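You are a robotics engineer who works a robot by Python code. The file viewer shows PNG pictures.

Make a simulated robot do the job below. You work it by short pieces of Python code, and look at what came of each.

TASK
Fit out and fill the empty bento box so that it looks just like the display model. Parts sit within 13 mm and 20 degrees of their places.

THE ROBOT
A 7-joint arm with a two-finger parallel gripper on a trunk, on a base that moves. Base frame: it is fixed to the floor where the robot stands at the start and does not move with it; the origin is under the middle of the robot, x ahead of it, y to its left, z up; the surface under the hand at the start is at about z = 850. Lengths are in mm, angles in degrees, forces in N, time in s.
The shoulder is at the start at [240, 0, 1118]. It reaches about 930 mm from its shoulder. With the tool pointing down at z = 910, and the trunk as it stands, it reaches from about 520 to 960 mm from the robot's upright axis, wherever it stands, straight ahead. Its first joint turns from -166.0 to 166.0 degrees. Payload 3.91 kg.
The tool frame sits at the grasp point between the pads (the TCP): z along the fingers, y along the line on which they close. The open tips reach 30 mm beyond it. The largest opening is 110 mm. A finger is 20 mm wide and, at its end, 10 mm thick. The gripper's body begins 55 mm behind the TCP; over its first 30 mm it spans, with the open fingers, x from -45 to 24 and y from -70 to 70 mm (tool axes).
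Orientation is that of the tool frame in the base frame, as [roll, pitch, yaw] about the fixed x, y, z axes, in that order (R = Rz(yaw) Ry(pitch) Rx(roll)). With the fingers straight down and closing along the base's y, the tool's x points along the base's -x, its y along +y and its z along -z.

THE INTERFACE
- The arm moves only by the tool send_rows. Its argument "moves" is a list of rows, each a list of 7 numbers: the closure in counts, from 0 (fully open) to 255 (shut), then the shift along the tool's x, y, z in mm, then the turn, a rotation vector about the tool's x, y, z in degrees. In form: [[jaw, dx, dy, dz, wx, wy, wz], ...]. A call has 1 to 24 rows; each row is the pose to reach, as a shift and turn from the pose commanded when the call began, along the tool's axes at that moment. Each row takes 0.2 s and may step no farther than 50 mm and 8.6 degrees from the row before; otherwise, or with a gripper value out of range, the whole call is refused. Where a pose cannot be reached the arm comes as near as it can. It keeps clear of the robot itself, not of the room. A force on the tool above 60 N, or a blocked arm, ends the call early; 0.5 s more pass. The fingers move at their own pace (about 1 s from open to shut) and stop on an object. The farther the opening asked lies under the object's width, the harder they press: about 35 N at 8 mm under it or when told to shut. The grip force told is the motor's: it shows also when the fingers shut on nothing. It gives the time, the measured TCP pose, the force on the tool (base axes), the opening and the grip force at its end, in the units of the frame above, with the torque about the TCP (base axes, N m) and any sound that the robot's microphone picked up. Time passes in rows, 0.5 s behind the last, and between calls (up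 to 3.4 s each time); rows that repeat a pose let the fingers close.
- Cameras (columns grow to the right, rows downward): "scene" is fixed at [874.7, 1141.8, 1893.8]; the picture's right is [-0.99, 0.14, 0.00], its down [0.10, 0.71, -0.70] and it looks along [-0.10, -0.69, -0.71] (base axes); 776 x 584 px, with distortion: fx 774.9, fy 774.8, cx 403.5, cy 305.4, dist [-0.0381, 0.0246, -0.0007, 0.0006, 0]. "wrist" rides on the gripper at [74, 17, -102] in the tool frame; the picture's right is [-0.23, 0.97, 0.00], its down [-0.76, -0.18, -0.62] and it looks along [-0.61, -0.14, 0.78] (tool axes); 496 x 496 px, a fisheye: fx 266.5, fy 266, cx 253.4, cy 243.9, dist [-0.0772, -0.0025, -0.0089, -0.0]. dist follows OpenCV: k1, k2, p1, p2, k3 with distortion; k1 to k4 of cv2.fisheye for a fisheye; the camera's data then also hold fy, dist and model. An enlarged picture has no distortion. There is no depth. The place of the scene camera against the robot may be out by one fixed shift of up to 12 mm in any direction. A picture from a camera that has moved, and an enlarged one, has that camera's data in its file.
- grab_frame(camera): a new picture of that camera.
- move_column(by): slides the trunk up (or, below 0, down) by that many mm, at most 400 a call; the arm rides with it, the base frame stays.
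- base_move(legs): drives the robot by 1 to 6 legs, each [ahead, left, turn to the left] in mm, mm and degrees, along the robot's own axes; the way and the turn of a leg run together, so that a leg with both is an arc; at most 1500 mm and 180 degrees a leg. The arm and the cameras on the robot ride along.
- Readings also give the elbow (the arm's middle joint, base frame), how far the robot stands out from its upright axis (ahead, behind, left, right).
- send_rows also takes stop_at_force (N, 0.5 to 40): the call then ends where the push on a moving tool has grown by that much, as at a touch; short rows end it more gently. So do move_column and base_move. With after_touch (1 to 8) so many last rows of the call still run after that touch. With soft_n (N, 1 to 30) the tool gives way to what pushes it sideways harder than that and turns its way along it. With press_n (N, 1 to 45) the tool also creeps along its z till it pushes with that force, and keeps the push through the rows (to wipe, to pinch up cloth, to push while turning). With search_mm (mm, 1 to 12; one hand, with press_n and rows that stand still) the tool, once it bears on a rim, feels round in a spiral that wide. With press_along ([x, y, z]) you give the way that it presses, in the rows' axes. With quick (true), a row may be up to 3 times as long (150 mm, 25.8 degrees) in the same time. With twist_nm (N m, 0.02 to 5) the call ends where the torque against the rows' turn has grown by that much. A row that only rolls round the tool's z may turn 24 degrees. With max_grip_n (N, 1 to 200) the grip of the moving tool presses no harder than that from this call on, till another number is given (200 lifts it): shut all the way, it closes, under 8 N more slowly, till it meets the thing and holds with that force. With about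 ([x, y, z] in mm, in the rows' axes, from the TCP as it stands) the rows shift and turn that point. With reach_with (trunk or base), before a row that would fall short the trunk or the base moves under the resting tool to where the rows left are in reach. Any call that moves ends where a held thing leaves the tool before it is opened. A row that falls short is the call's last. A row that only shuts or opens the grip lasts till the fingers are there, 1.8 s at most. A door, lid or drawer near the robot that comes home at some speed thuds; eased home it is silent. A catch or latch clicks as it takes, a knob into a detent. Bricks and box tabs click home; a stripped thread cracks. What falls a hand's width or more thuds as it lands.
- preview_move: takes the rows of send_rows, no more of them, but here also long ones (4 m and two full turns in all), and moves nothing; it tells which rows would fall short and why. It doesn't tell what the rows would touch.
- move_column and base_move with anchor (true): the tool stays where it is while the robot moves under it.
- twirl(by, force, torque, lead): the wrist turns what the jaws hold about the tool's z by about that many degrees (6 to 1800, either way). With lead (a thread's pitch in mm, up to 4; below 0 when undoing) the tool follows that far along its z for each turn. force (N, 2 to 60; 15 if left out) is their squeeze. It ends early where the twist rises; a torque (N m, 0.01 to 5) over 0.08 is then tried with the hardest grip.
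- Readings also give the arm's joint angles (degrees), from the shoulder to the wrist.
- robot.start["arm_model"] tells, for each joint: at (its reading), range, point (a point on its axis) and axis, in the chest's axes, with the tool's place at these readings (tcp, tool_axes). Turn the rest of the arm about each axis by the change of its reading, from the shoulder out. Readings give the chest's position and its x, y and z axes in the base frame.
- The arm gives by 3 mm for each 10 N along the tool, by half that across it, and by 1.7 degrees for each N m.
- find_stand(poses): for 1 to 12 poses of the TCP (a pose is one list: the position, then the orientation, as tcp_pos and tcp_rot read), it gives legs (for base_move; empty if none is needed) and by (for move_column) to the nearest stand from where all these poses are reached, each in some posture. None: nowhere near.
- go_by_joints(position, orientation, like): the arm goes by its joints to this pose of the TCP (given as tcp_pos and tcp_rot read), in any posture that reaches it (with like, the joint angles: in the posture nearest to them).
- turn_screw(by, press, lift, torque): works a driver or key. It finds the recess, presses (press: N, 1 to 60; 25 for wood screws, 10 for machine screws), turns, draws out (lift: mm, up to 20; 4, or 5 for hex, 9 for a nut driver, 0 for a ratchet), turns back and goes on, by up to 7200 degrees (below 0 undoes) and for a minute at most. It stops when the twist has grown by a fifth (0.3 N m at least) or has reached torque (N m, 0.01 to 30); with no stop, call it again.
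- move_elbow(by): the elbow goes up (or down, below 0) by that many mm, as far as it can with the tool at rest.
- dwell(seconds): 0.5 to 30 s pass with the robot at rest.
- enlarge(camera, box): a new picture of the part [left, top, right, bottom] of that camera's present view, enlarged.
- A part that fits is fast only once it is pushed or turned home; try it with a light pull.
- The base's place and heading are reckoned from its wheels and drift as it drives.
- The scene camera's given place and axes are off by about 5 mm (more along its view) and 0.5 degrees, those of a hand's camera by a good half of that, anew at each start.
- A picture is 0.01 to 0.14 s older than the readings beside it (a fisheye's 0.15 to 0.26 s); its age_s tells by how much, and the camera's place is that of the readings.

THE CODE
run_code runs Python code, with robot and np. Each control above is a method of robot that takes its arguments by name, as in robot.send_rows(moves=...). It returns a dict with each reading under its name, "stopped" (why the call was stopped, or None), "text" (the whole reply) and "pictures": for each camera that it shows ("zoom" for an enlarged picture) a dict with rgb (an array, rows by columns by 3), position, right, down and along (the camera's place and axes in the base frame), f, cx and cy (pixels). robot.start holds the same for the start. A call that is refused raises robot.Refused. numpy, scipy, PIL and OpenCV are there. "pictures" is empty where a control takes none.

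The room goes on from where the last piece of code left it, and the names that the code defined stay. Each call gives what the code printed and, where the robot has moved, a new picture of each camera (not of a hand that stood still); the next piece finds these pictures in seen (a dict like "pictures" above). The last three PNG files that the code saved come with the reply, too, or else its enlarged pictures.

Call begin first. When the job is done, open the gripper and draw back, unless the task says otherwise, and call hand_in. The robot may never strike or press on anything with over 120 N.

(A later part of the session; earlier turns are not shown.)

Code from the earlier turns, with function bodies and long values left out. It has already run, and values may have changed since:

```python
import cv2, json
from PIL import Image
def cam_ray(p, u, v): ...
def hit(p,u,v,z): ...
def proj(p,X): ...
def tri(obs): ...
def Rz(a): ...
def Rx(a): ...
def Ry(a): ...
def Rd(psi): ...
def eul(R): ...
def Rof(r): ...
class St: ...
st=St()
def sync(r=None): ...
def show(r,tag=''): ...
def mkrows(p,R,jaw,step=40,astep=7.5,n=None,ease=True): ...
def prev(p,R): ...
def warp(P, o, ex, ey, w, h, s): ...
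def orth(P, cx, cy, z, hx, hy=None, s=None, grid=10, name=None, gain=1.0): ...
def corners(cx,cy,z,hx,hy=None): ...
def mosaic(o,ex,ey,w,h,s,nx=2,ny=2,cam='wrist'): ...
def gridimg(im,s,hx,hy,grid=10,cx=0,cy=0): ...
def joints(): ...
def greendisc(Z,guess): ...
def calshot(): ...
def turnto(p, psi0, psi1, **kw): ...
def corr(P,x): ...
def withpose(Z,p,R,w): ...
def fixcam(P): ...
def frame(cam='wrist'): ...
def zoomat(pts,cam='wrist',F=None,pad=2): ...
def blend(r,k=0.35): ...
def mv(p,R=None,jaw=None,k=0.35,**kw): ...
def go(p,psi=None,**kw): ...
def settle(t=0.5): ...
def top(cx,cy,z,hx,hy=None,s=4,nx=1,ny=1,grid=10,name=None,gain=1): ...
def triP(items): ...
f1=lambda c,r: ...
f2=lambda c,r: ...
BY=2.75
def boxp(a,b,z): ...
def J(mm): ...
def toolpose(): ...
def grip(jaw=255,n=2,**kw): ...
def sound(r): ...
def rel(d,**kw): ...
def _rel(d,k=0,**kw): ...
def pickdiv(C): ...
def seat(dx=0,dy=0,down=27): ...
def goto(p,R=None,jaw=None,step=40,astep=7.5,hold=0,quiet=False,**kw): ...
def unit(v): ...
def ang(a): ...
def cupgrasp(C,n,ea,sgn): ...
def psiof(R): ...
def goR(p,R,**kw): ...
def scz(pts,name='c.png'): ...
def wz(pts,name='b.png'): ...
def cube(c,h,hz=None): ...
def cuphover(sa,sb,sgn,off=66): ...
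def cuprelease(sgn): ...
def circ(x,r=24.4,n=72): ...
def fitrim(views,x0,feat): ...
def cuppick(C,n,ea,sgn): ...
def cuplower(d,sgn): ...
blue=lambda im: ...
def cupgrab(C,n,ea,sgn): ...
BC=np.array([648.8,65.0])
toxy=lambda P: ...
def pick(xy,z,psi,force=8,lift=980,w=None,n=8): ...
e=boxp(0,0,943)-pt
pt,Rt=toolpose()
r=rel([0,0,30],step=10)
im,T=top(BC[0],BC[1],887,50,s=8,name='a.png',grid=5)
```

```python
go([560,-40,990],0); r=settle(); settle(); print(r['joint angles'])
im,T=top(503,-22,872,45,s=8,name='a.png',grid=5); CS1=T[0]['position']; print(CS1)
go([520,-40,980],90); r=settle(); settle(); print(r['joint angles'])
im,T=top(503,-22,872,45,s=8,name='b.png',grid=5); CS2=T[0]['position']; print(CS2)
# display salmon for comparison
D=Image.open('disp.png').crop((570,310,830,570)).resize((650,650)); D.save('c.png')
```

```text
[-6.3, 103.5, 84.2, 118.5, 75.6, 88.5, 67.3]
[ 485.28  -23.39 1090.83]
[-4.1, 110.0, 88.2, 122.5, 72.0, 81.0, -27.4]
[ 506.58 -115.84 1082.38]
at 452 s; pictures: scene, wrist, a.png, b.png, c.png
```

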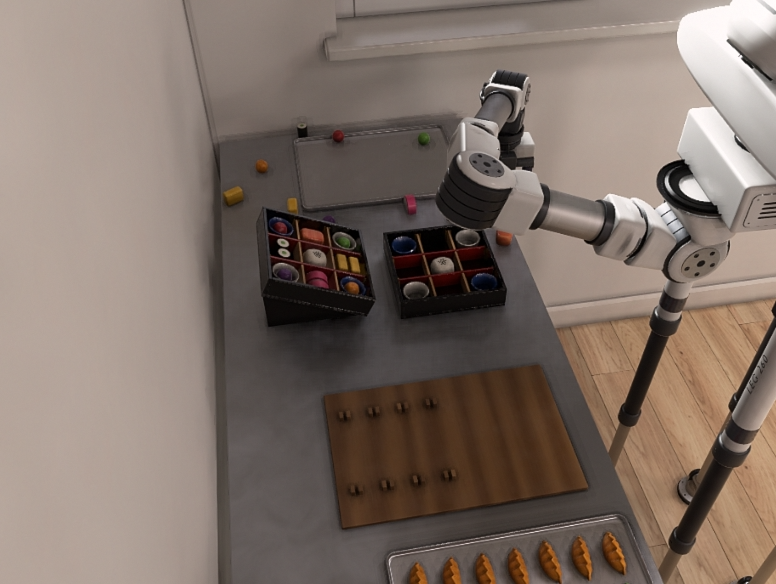

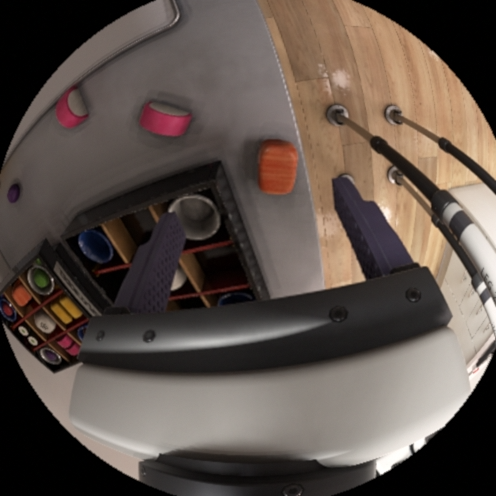

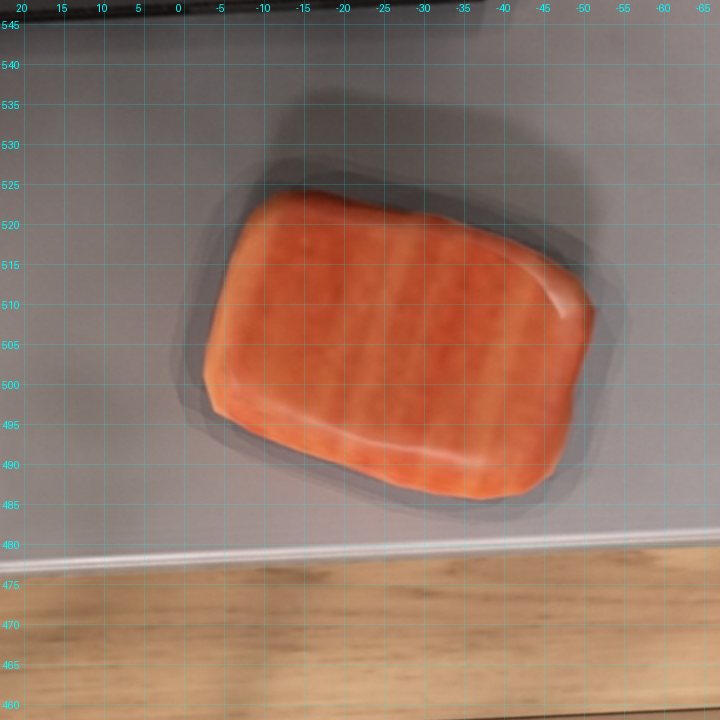

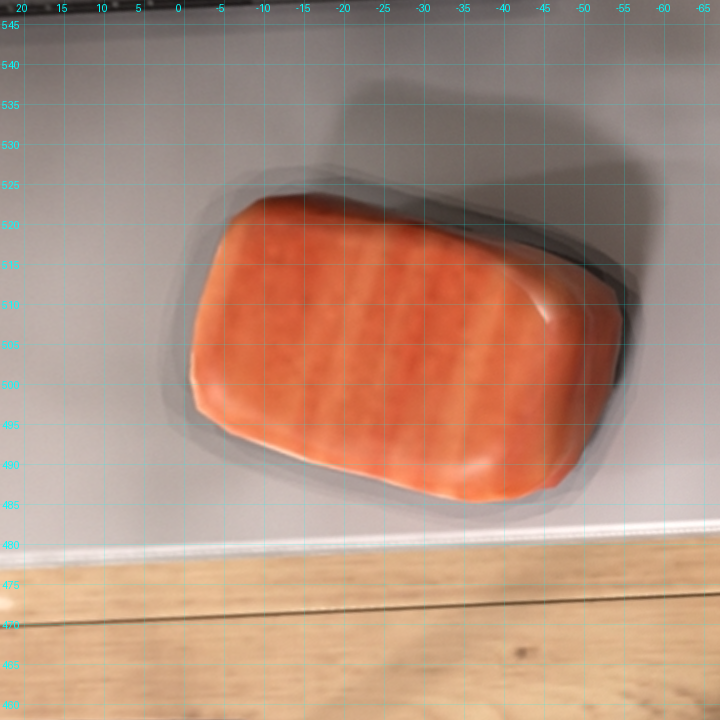

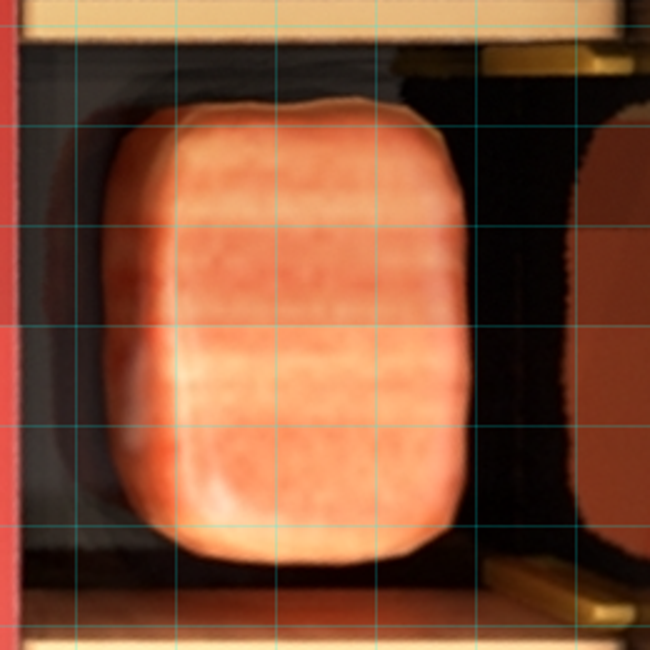

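```python
go([504.7,-27,960],76.5,jaw=J(46))
go([504.7,-27,925],76.5,step=15); r=settle(); show(r)
pg=pick([504.7,-27],895,76.5,6,w=33)
def hover(a,b,psi,z=945,name='a.png',h=45):
    go(boxp(a,b,982),psi,step=30,astep=6.5)
    go(boxp(a,b,z),psi,step=15); r=settle(); pt,Rt=toolpose(); e=boxp(a,b,z)-pt; print('err',e,r['joint angles'],r['finger_gap'])
    c=boxp(a,b,0); im,T=top(c[0],c[1],887,h,s=8,name=name,grid=5); print('cam',T[0]['position'],'tcp',pt)
    return e
e=hover(0,-64,180+BY)
```

```text
t 455.0 p [505.8, -28.1, 925.7] rot [-179.9, 0.1, -103.3] F [0.2, -0.3, -0.2] gap 45.9 gf 0.0 stop None
 t 456.7 p [504.9, -27.7, 895.6] rot [180.0, 0.1, -103.3] F [-0.5, -0.5, -0.3] gap 45.9 gf 0.0 stop None
grip t 460.1 p [504.9, -27.7, 895.7] rot [180.0, 0.1, -103.3] F [0.5, 0.7, -0.1] gap 32.1 gf 4.4 stop None
  >> mean force: [0.21, -0.2, -0.02]
grip t 460.6 p [504.9, -27.7, 895.7] rot [180.0, 0.1, -103.3] F [-0.1, 0.3, -0.2] gap 32.1 gf 3.9 stop None
grasp [505.52 -26.88 895.43]
 t 461.7 p [504.7, -27.2, 910.7] rot [-179.9, 0.1, -103.3] F [-1.2, -0.5, -0.7] gap 32.0 gf 3.9 stop None
 t 463.0 p [507.0, -26.1, 979.2] rot [-180.0, 0.1, -103.3] F [0.6, 0.3, -0.4] gap 32.0 gf 4.0 stop None
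err [0.77 0.89 1.31] [-14.6, 107.2, 95.1, 113.3, 75.8, 78.8, -98.8] 32.0
cam [ 727.01  -12.5  1045.69] tcp [651.1    0.18 943.69]
at 468 s; pictures: scene, wrist, a.png
```

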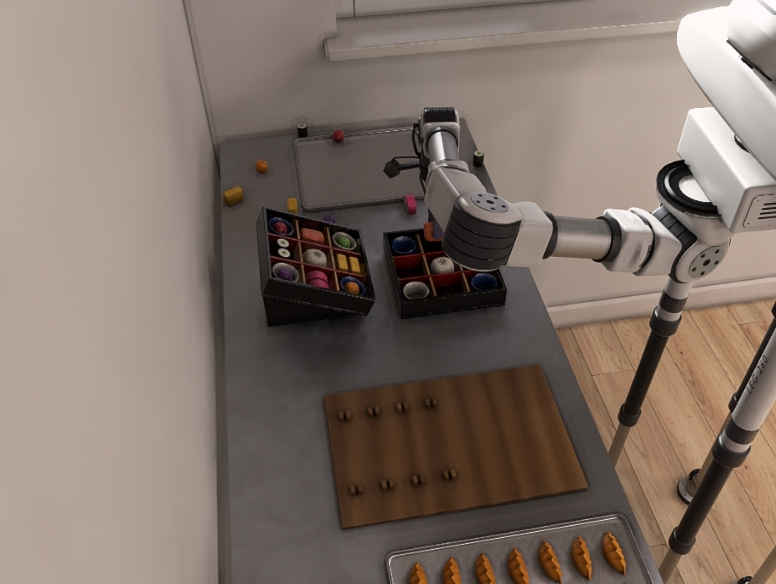

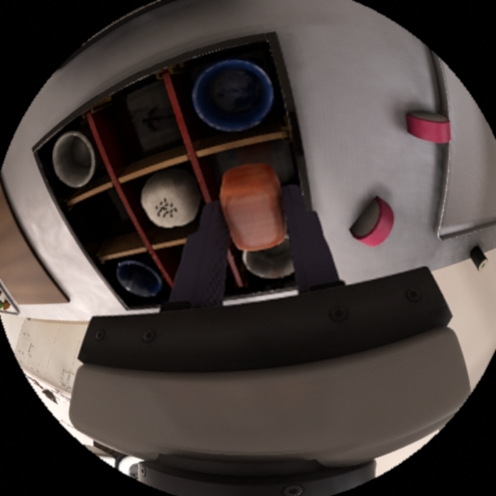

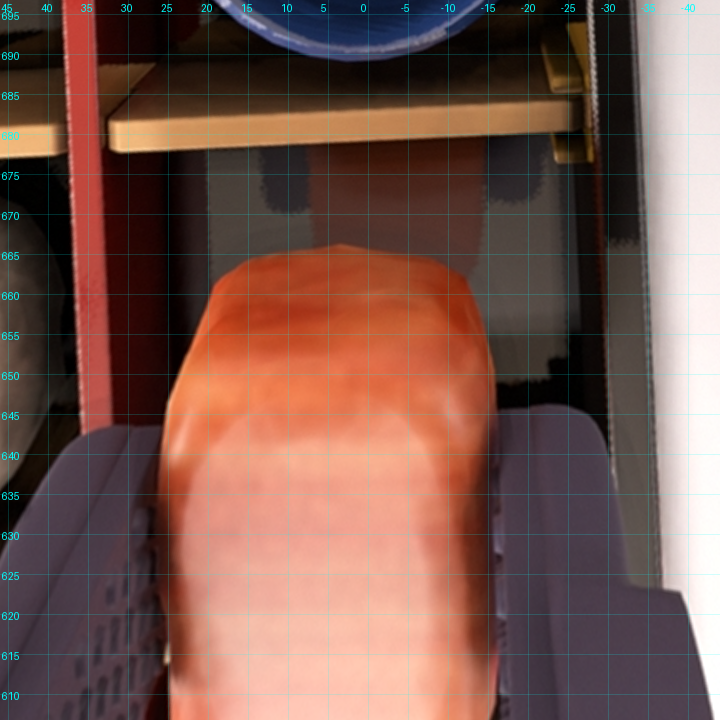

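```python
def lower(d,zexp,open_by=4.5,tol=2.5,auto=True):
    r=rel([d[0],d[1],0],step=2)
    z0=st.p[2]
    r=rel([0,0,zexp+14-z0],step=4,stop_at_force=2.5)
    if not r['stopped']: r=rel([0,0,-18],step=1.2,stop_at_force=2.5)
    settle(); pt,Rt=toolpose(); print('at',pt,'expected z',zexp)
    if abs(pt[2]-zexp)>tol or not auto: print('NOT RELEASED'); return False
    release(open_by); return True
def release(open_by=4.5):
    r=grip(J(st.last['finger_gap']+open_by),4); sound(r)
    r=rel([0,0,26],step=4,stop_at_force=4)
    if not r['stopped']: r=rel([0,0,45],step=20)
ok=lower([-0.4,1.2],pg[2]+5)
if ok:
    go([640,-90,1000],90,jaw=J(60),max_grip_n=200); settle(); settle()
    im,T=top(650,2,887,45,s=8,name='a.png',grid=5); print(T[0]['position'])
```

```text
t 468.8 p [651.8, 1.1, 943.9] rot [-179.8, 0.0, 2.6] F [-0.2, 0.0, 0.2] gap 32.0 gf 4.6 stop None
 t 470.9 p [651.8, 2.5, 915.0] rot [-179.8, 0.1, 2.6] F [-0.2, 1.0, -0.1] gap 32.0 gf 4.0 stop None
STOP t 474.1 p [651.0, 2.2, 901.5] rot [-179.8, 0.0, 2.6] F [-0.9, 0.5, -0.8] gap 32.0 gf 3.7 stop stopped in row 13: the force on the tool changed by as much as was asked; the commanded pose now lies on the row's line, as far along as the tool got
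 t 474.1 p [651.0, 2.2, 901.5] rot [-179.8, 0.0, 2.6] F [-0.9, 0.5, -0.8] gap 32.0 gf 3.7 stop stopped in row 13: the force on the tool changed by as much as was asked; the commanded pose now lies on the row's line, as far along as the tool got
  >> stopped in row 13: the force on the tool changed by as much as was asked; the commanded pose now lies on the row's line, as far along as the tool got
at [651.05   2.62 901.24] expected z 900.4262377346975
grip t 475.8 p [651.1, 2.2, 901.5] rot [-179.8, 0.1, 2.6] F [0.3, -0.6, 0.1] gap 37.0 gf 0.1 stop None
  >> mean force: [0.01, 0.11, 0.0]
 t 477.6 p [651.5, 3.6, 926.8] rot [-179.8, 0.1, 2.6] F [0.9, 0.5, 0.2] gap 37.0 gf 0.0 stop None
 t 478.7 p [649.7, 1.0, 970.8] rot [-179.8, 0.0, 2.6] F [1.2, 0.1, 0.2] gap 37.0 gf 0.2 stop None
[ 625.46 -165.   1100.84]
at 483 s; pictures: scene, wrist, a.png
```

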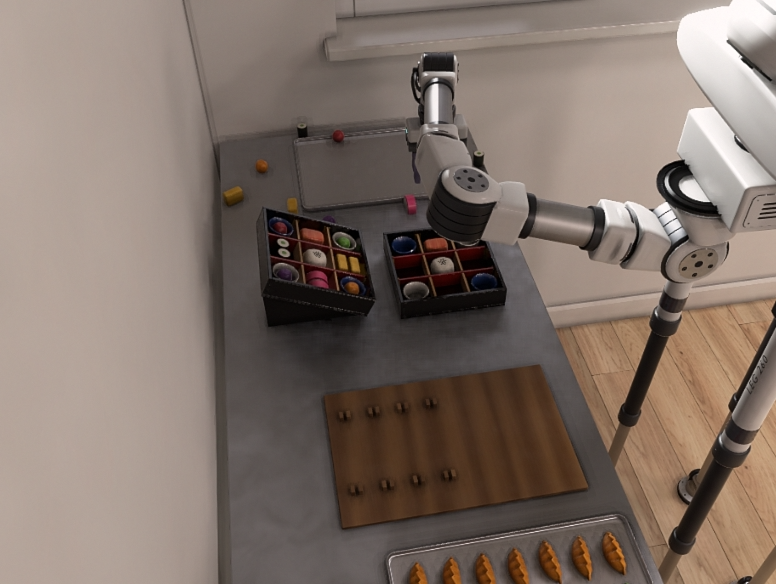

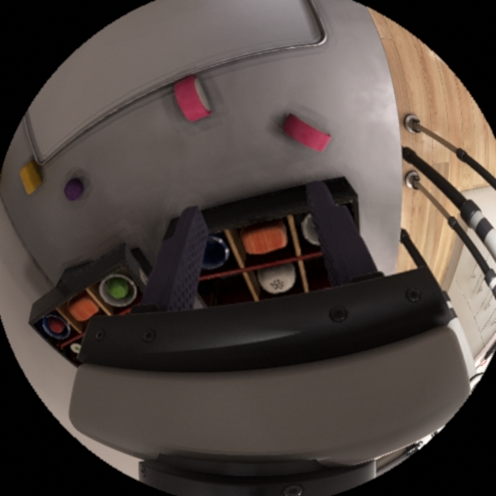

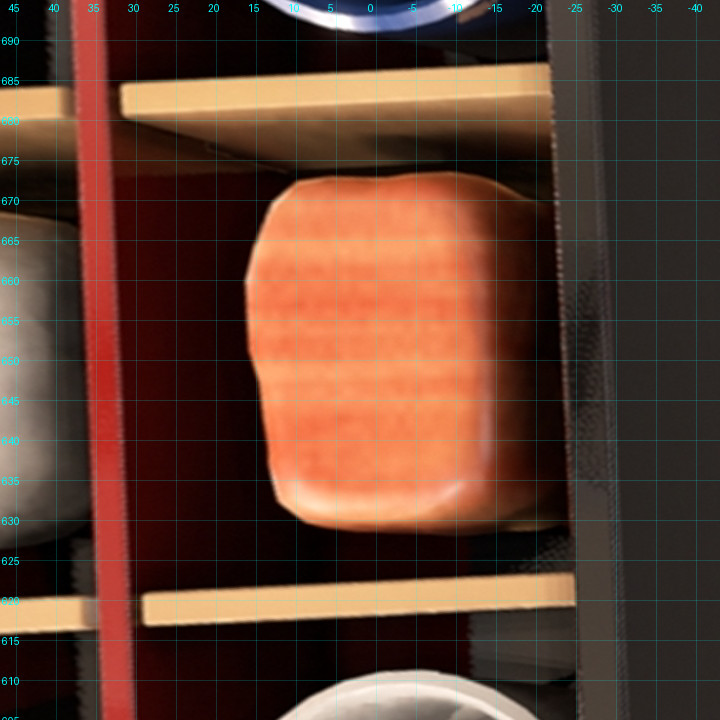

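```python
def look(xy,psi,gap,zp=868,z=930,h=35,name='a.png'):
    go([xy[0],xy[1],985],psi,jaw=J(gap),max_grip_n=200)
    go([xy[0],xy[1],z],psi,step=15); r=settle(); pt,Rt=toolpose()
    im,T=top(xy[0],xy[1],zp,h,s=10,name=name,grid=5); print('cam',T[0]['position'],'tcp',pt,r['joint angles'],r['finger_gap'])
    return T[0]
def overlay_box(Z,c,yaw,L,W,z0,z1,name='b.png'):
    im=Z['rgb'].copy()
    for z,col in((z0,(0,255,0)),(z1,(0,255,255))):
        P=[np.r_[c[0],c[1],z]+Rz(yaw)@[a*L/2,b*W/2,0] for a,b in((1,1),(1,-1),(-1,-1),(-1,1))]
        cv2.polylines(im,[np.round(proj(Z,P)).astype(np.int32)],True,col,1,cv2.LINE_AA)
    Image.fromarray(im).save(name)
Z=look([589.8,-96.9],-38.7,32,zp=879)
overlay_box(Z,[589.8,-96.9],-38.7,42.5,18,850,879)
```

```text
cam [ 540.33  -36.05 1032.04] tcp [589.42 -95.48 930.14] [2.0, 92.2, 87.6, 107.3, 87.4, 91.6, 109.5] 31.8
at 489 s; pictures: scene, wrist, a.png, b.png
```

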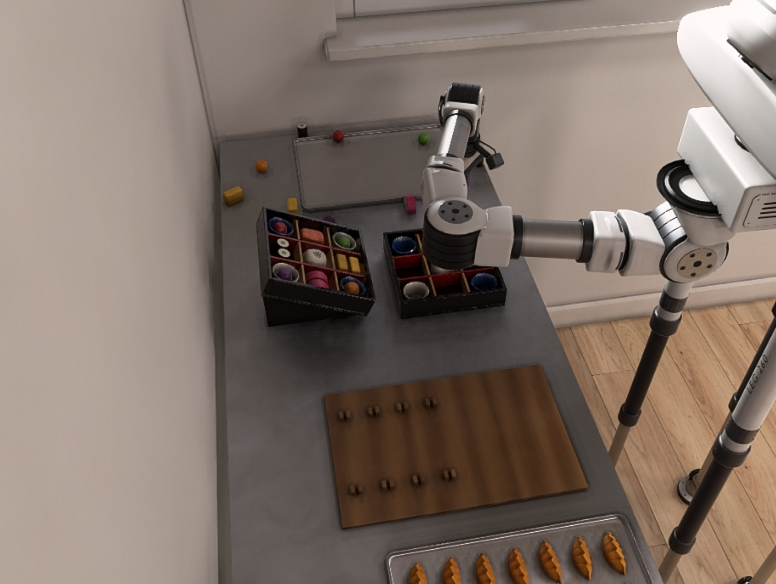

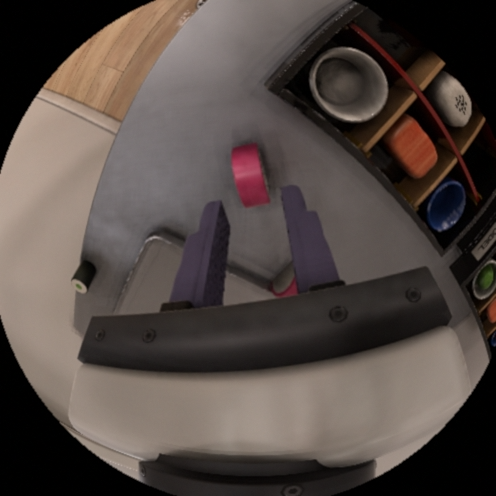

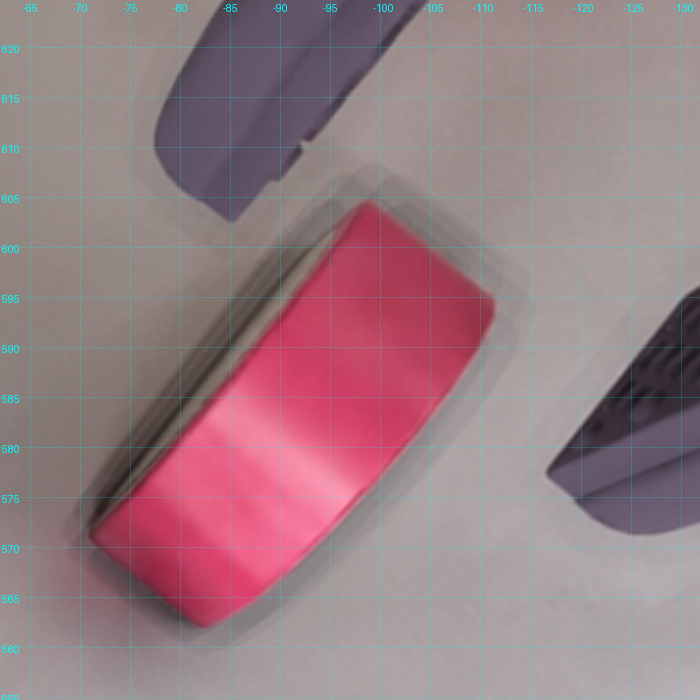

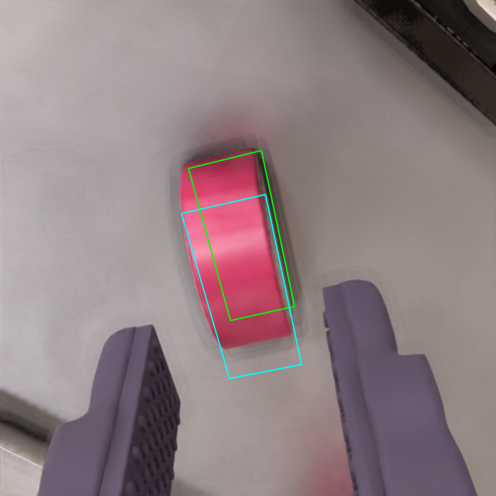

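```python
pg=pick([588.8,-97.2],895,-38.7,6,w=18)
e=hover(0,72.5,BY)
```

```text
t 490.6 p [588.7, -97.9, 895.6] rot [-180.0, 0.2, 141.3] F [-0.6, 0.3, -0.2] gap 31.8 gf 0.0 stop None
grip t 493.5 p [588.6, -98.0, 895.6] rot [-180.0, 0.2, 141.3] F [0.8, -0.7, 0.2] gap 17.5 gf 5.9 stop None
  >> mean force: [0.15, -0.07, 0.05]
grip t 494.0 p [588.6, -98.0, 895.6] rot [-180.0, 0.2, 141.3] F [0.5, 0.1, 0.1] gap 17.5 gf 5.9 stop None
grasp [589.36 -97.6  896.47]
 t 494.9 p [589.7, -97.5, 911.2] rot [-180.0, 0.3, 141.3] F [-0.2, -0.2, -0.5] gap 17.5 gf 5.8 stop None
 t 496.2 p [589.1, -97.9, 982.4] rot [-180.0, 0.2, 141.3] F [0.0, 0.0, -0.2] gap 17.5 gf 5.6 stop None
err [ 0.24 -0.47  0.01] [-38.2, 92.1, 83.2, 129.4, 84.1, 93.8, 85.9] 17.5
cam [ 569.43  150.3  1047.22] tcp [645.08 137.88 944.99]
at 500 s; pictures: scene, wrist, a.png
```

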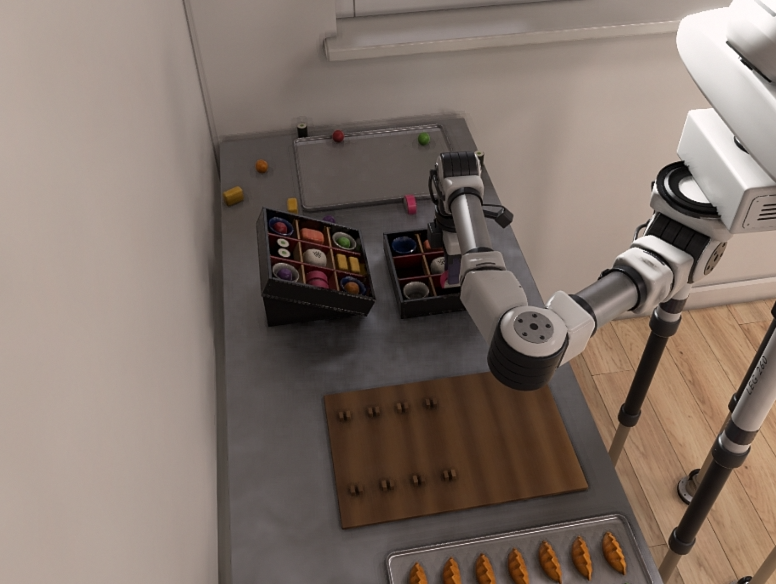

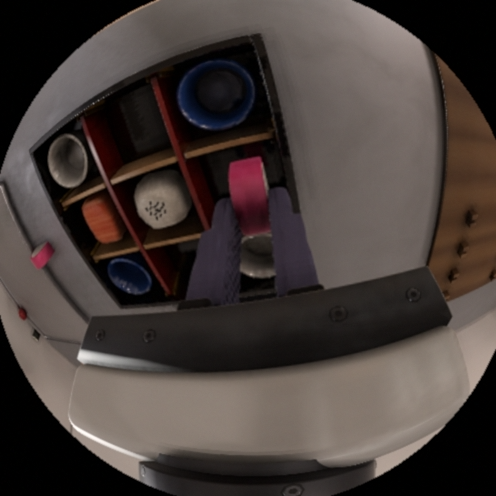

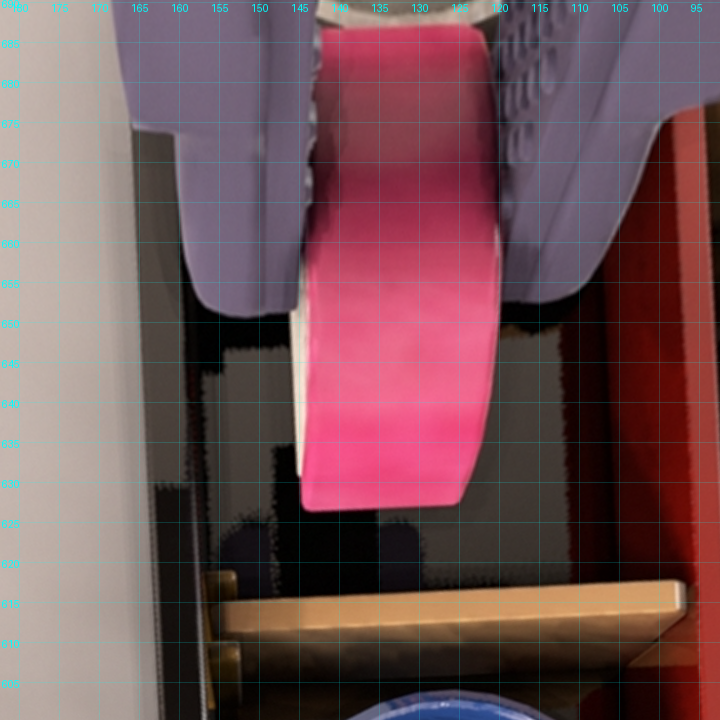

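```python
ok=lower([0.3,-1.0],pg[2]+5,open_by=3.6)
if ok:
    go([670,-60,990],60,jaw=J(32),max_grip_n=200)
    Z=look([681.5,-153.7],94.8,32,zp=879)
    overlay_box(Z,[681.5,-153.7],94.8,42.5,18,850,879)
```

```text
t 500.5 p [645.5, 137.4, 945.6] rot [-179.9, 0.0, -177.3] F [-0.6, -0.5, -0.5] gap 17.5 gf 5.5 stop None
 t 502.5 p [645.3, 136.0, 916.1] rot [-179.9, -0.1, -177.3] F [0.4, -0.4, -0.7] gap 17.5 gf 5.9 stop None
STOP t 505.7 p [645.0, 136.8, 902.3] rot [-179.9, 0.0, -177.3] F [-0.3, 0.7, 0.5] gap 17.5 gf 6.4 stop stopped in row 13: the force on the tool changed by as much as was asked; the commanded pose now lies on the row's line, as far along as the tool got
 t 505.7 p [645.0, 136.8, 902.3] rot [-179.9, 0.0, -177.3] F [-0.3, 0.7, 0.5] gap 17.5 gf 6.4 stop stopped in row 13: the force on the tool changed by as much as was asked; the commanded pose now lies on the row's line, as far along as the tool got
  >> stopped in row 13: the force on the tool changed by as much as was asked; the commanded pose now lies on the row's line, as far along as the tool got
at [646.04 136.75 901.65] expected z 901.4701980816079
grip t 507.1 p [645.0, 136.8, 902.3] rot [-179.9, 0.0, -177.3] F [-0.8, 0.8, 1.3] gap 21.4 gf 0.1 stop None
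  >> mean force: [0.02, 0.11, 0.16]
 t 508.9 p [646.9, 137.6, 929.9] rot [-179.9, 0.0, -177.3] F [-0.5, -0.1, -0.1] gap 21.4 gf 0.1 stop None
 t 509.9 p [646.4, 134.5, 974.4] rot [-179.8, 0.0, -177.3] F [0.9, -0.3, 0.8] gap 21.4 gf 0.0 stop None
cam [ 670.45 -231.88 1033.23] tcp [ 680.25 -155.26  931.44] [10.5, 98.6, 94.8, 82.5, 80.8, 86.7, -6.7] 31.4
at 515 s; pictures: scene, wrist, a.png, b.png
```

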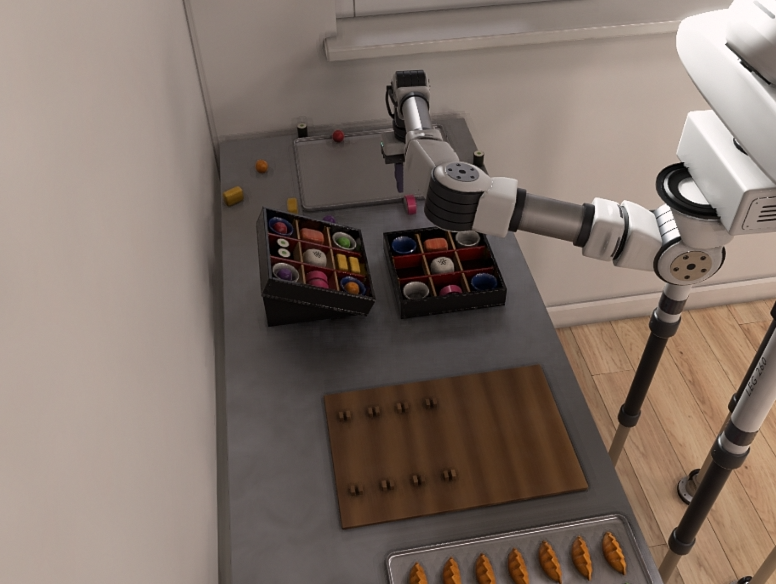

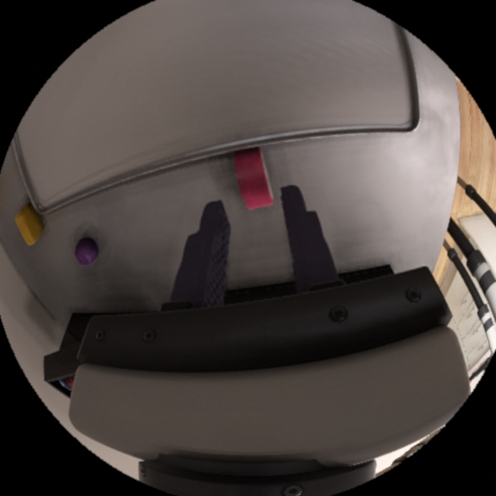

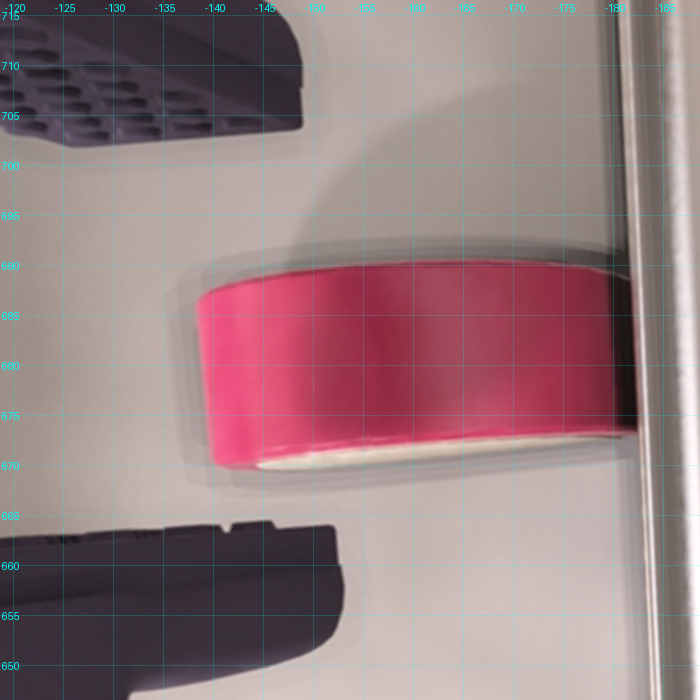

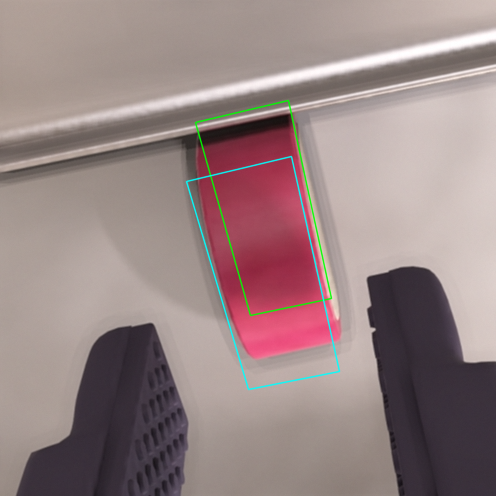

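```python
pg=pick([680.8,-153.7],902.3,94.8,6,w=18)
e=hover(0,50,BY,z=950)
```

```text
t 516.7 p [682.3, -154.0, 901.7] rot [179.8, 0.0, -85.0] F [-0.1, -0.4, 0.0] gap 31.4 gf 0.1 stop None
grip t 519.7 p [682.3, -154.1, 901.9] rot [179.8, 0.0, -85.0] F [0.3, 0.1, 0.8] gap 17.6 gf 7.4 stop None
  >> mean force: [0.07, 0.04, 0.06]
grip t 520.2 p [682.3, -154.1, 901.8] rot [179.8, 0.0, -85.0] F [0.0, -0.1, -0.7] gap 17.6 gf 7.1 stop None
grasp [ 681.84 -153.87  901.94]
 t 521.2 p [682.1, -154.3, 917.1] rot [179.8, 0.0, -85.0] F [-0.2, 0.3, 0.1] gap 17.6 gf 7.1 stop None
 t 522.5 p [682.5, -153.7, 979.6] rot [179.8, 0.0, -84.9] F [-0.5, -0.4, 0.0] gap 17.6 gf 7.6 stop None
err [-0.07  0.1   0.42] [-34.1, 94.7, 83.7, 127.2, 82.7, 92.4, 84.0] 17.6
cam [ 570.28  126.77 1051.46] tcp [646.47 114.84 949.58]
at 528 s; pictures: scene, wrist, a.png
```

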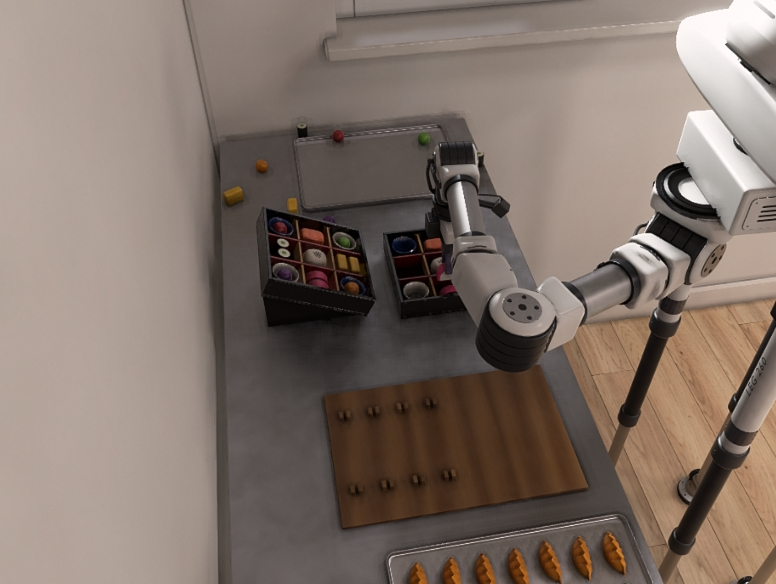

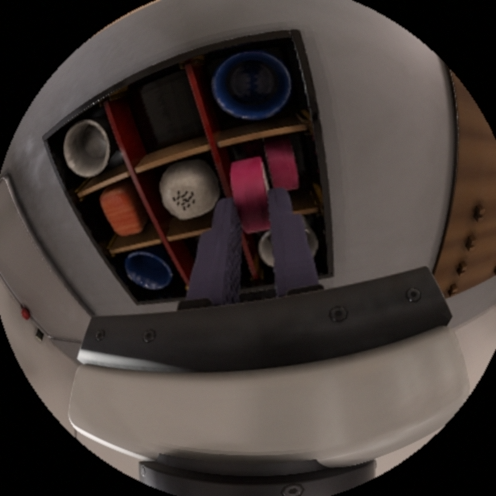

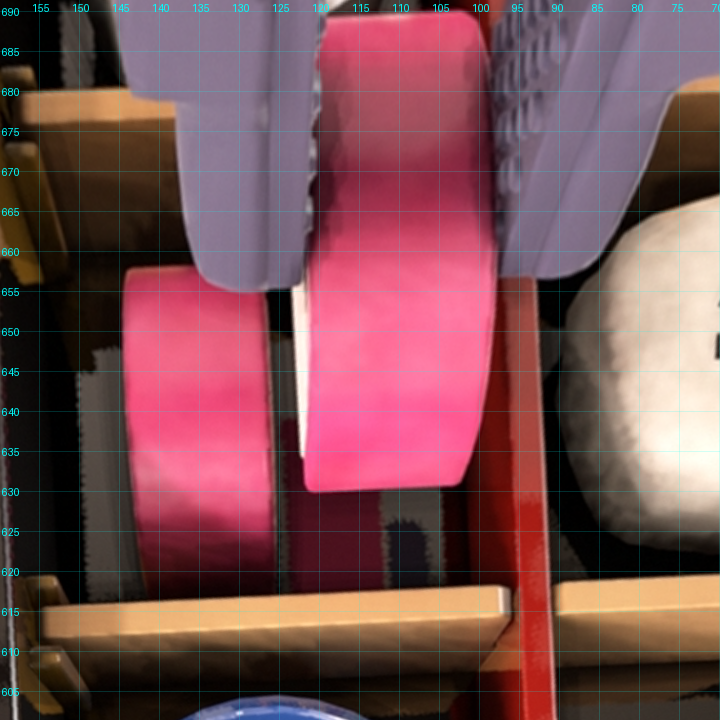

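```python
r=rel([0,-0.3,-22],step=4,stop_at_force=2.5)
if not r['stopped']: r=rel([0,0,-14],step=1.2,stop_at_force=2.5)
settle(); pt,Rt=toolpose(); print(pt)
assert pt[2]<919
r=rel([0,0,1.5],step=1)
yb=Rz(BY)@[0,1,0]
r=rel(yb*6,step=0.7,stop_at_force=3,hold=1)
r=rel(-yb*5.7,step=1.5,hold=1); settle()
c=boxp(0,62,0); im,T=top(c[0],c[1],884,45,s=8,name='a.png',grid=5); print(T[0]['position'],toolpose()[0])
```

```text
t 529.2 p [646.5, 115.0, 927.3] rot [179.8, 0.3, -177.3] F [-0.2, -0.5, -0.4] gap 17.6 gf 7.1 stop None
STOP t 532.2 p [647.0, 116.9, 915.8] rot [179.9, 0.3, -177.3] F [-0.1, 0.0, 0.8] gap 17.6 gf 7.2 stop stopped in row 12: the force on the tool changed by as much as was asked; the commanded pose now lies on the row's line, as far along as the tool got
 t 532.2 p [647.0, 116.9, 915.8] rot [179.9, 0.3, -177.3] F [-0.1, 0.0, 0.8] gap 17.6 gf 7.2 stop stopped in row 12: the force on the tool changed by as much as was asked; the commanded pose now lies on the row's line, as far along as the tool got
  >> stopped in row 12: the force on the tool changed by as much as was asked; the commanded pose now lies on the row's line, as far along as the tool got
[646.73 116.13 915.85]
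 t 533.3 p [646.7, 116.3, 917.4] rot [179.8, 0.3, -177.3] F [0.1, -0.2, -0.3] gap 17.6 gf 7.6 stop None
 t 535.5 p [645.6, 122.1, 917.1] rot [179.8, 0.3, -177.3] F [-0.5, -0.5, -0.5] gap 17.6 gf 6.9 stop None
 t 536.6 p [646.8, 114.9, 917.2] rot [179.7, 0.3, -177.5] F [0.1, -0.3, 0.8] gap 17.6 gf 6.9 stop None
[ 570.94  127.66 1019.19] [647.28 115.82 917.41]
at 537 s; pictures: scene, wrist, a.png
```

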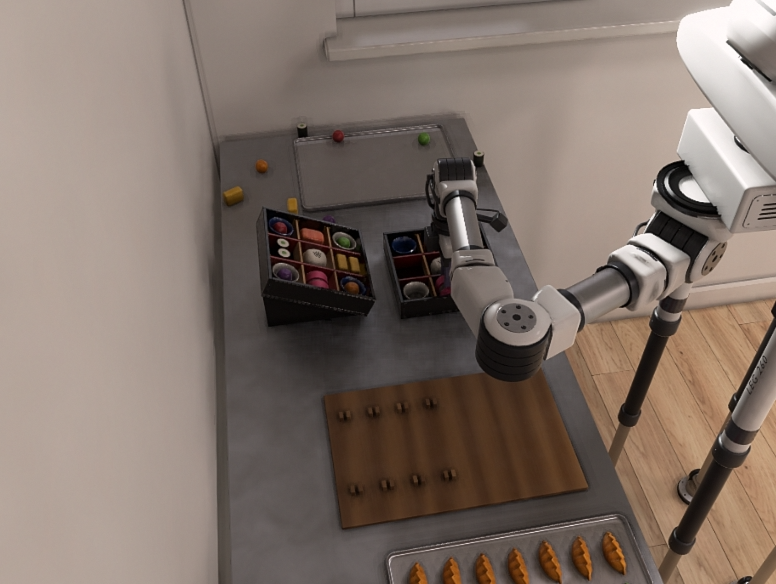

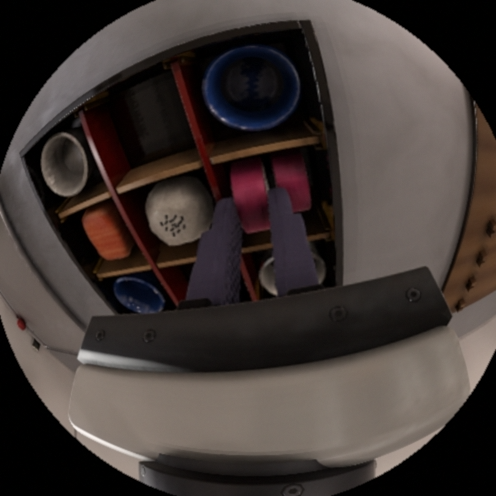

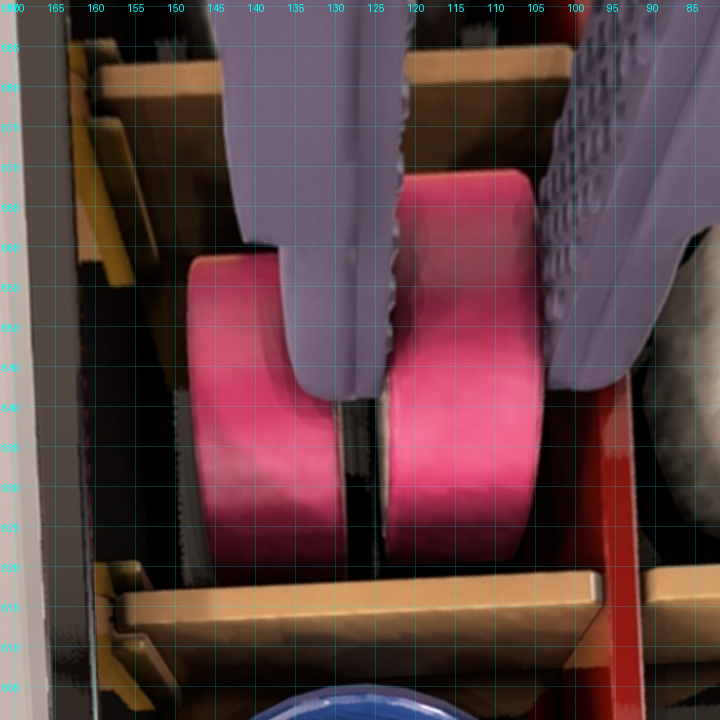

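```python
r=rel([-0.8,0,-0.3],step=1,hold=1)
r=grip(J(22),4); sound(r)
r=rel([0,0,30],step=10)
go([700,110,1000],0,jaw=J(90),max_grip_n=200); settle(); settle()
c=boxp(0,62,0); im,T=top(c[0],c[1],884,45,s=8,name='a.png',grid=5); print(T[0]['position'])
```

```text
t 537.6 p [646.9, 115.2, 917.2] rot [179.8, 0.4, -177.3] F [0.6, 0.2, -0.1] gap 17.6 gf 7.3 stop None
grip t 539.0 p [645.9, 116.0, 916.4] rot [179.8, 0.4, -177.3] F [0.7, 0.7, -0.3] gap 22.5 gf 0.0 stop None
  >> mean force: [-0.24, -0.12, 0.05]
 t 540.0 p [645.4, 115.8, 947.9] rot [179.8, 0.4, -177.3] F [0.0, -0.2, 0.5] gap 22.5 gf 0.1 stop None
[ 626.07  123.22 1103.43]
at 542 s; pictures: scene, wrist, a.png
```

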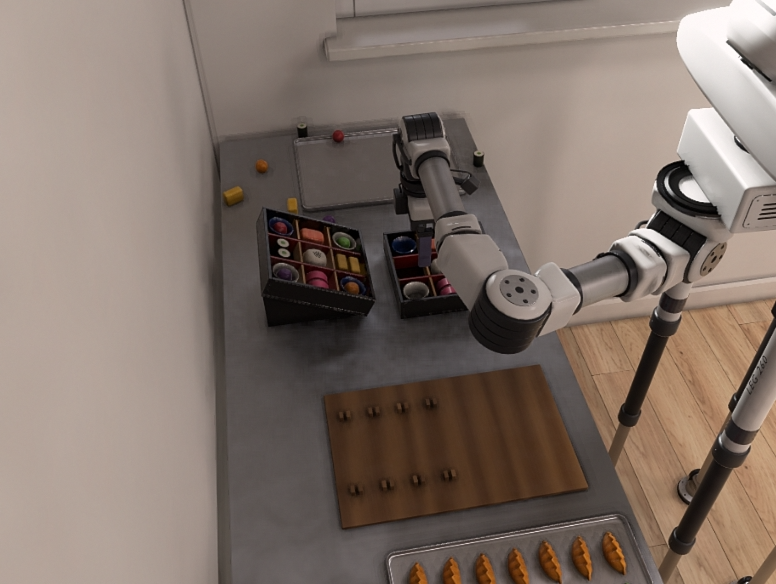

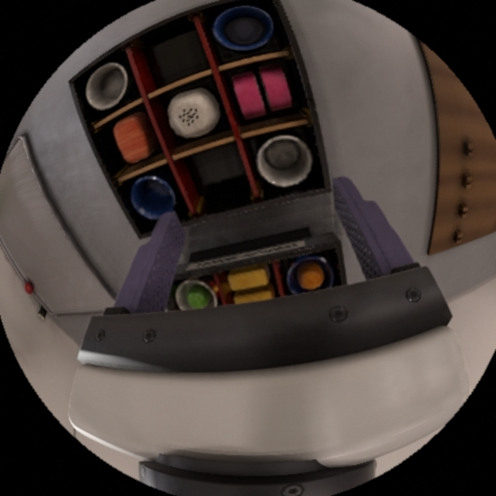

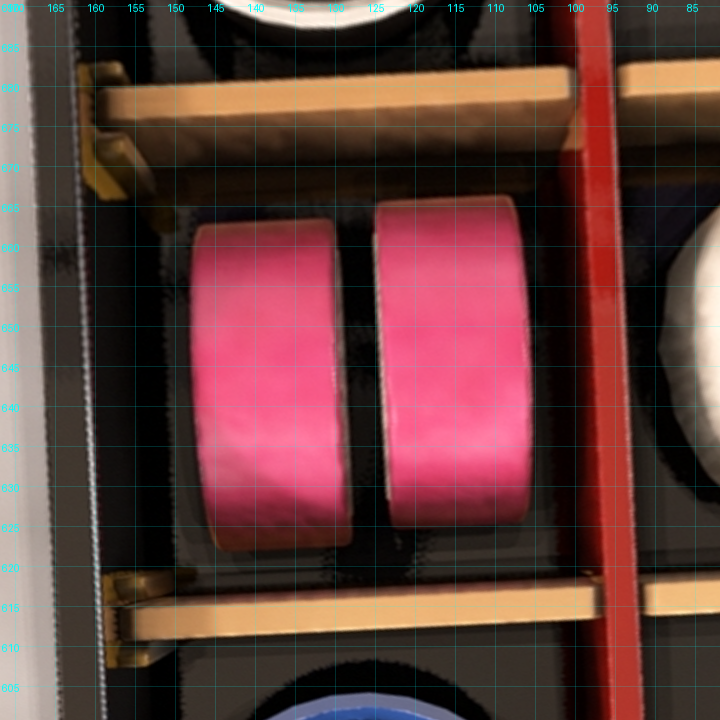

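```python
go([600,-120,1000],60,jaw=J(40))
Z=look([504,-294],92.75,40,zp=884)
g=greendisc(Z,[503,-294,884]); M=hit(Z,*g[0],884); print(M)
```

```text
cam [ 490.7  -367.73 1032.64] tcp [ 502.81 -292.5   930.07] [37.1, 98.9, 98.0, 71.8, 79.1, 85.1, -20.3] 39.8
[ 502.71 -291.38  884.  ]
at 547 s; pictures: scene, wrist, a.png
```

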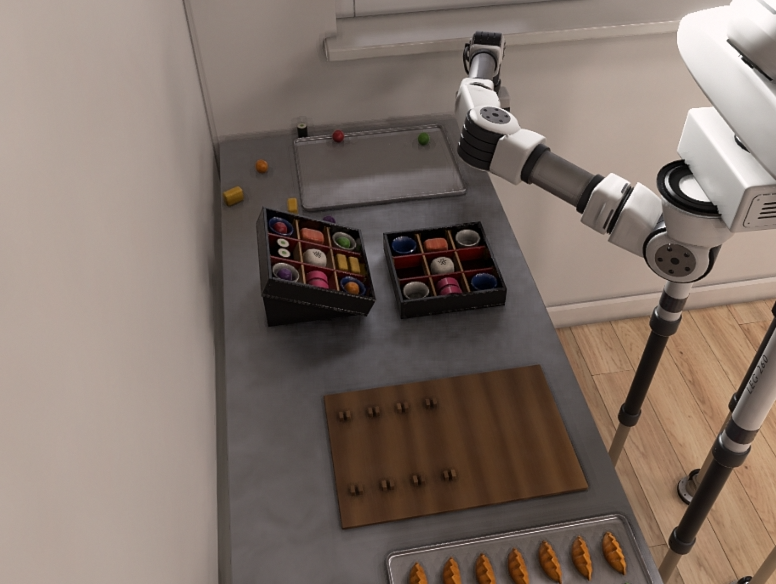

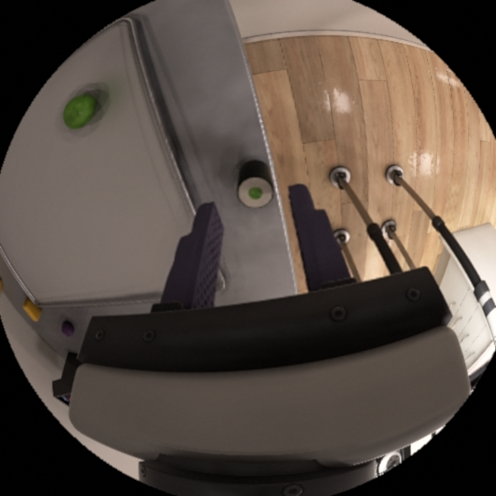

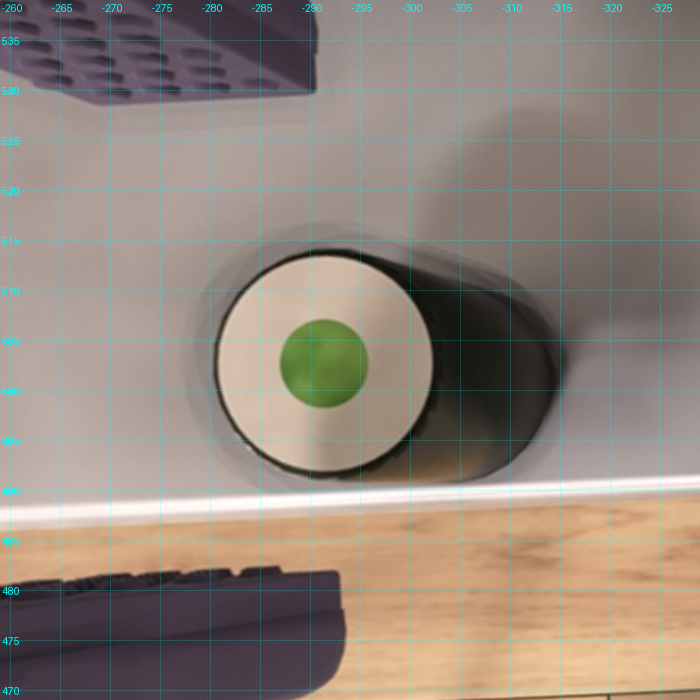

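```python
pg=pick([503.6,-292.0],896,92.75,6,w=23)
go([620,-100,990],92.75,step=30)
e=hover(64,14,90+BY,z=948)
```

```text
t 549.1 p [503.5, -292.0, 896.6] rot [179.9, -0.3, -87.4] F [0.0, 0.6, -0.4] gap 39.8 gf 0.0 stop None
grip t 552.3 p [503.4, -292.1, 896.7] rot [179.9, -0.3, -87.4] F [0.6, -0.1, -0.2] gap 23.3 gf 8.3 stop None
  >> mean force: [-0.17, -0.05, -0.08]
grip t 552.8 p [503.4, -292.1, 896.7] rot [179.9, -0.3, -87.4] F [0.1, -0.2, 0.6] gap 23.3 gf 8.1 stop None
grasp [ 504.09 -291.98  896.22]
 t 554.0 p [504.2, -293.6, 912.6] rot [179.9, -0.3, -87.4] F [0.0, 0.7, -0.8] gap 23.3 gf 8.2 stop None
 t 555.2 p [504.1, -293.2, 979.3] rot [179.9, -0.3, -87.4] F [-0.4, 0.6, -0.4] gap 23.3 gf 8.4 stop None
err [ 2.45 -0.54  0.58] [-27.7, 101.9, 91.0, 113.3, 79.5, 84.6, 2.6] 23.3
cam [ 697.21    6.6  1049.38] tcp [709.61  82.6  947.42]
at 561 s; pictures: scene, wrist, a.png
```

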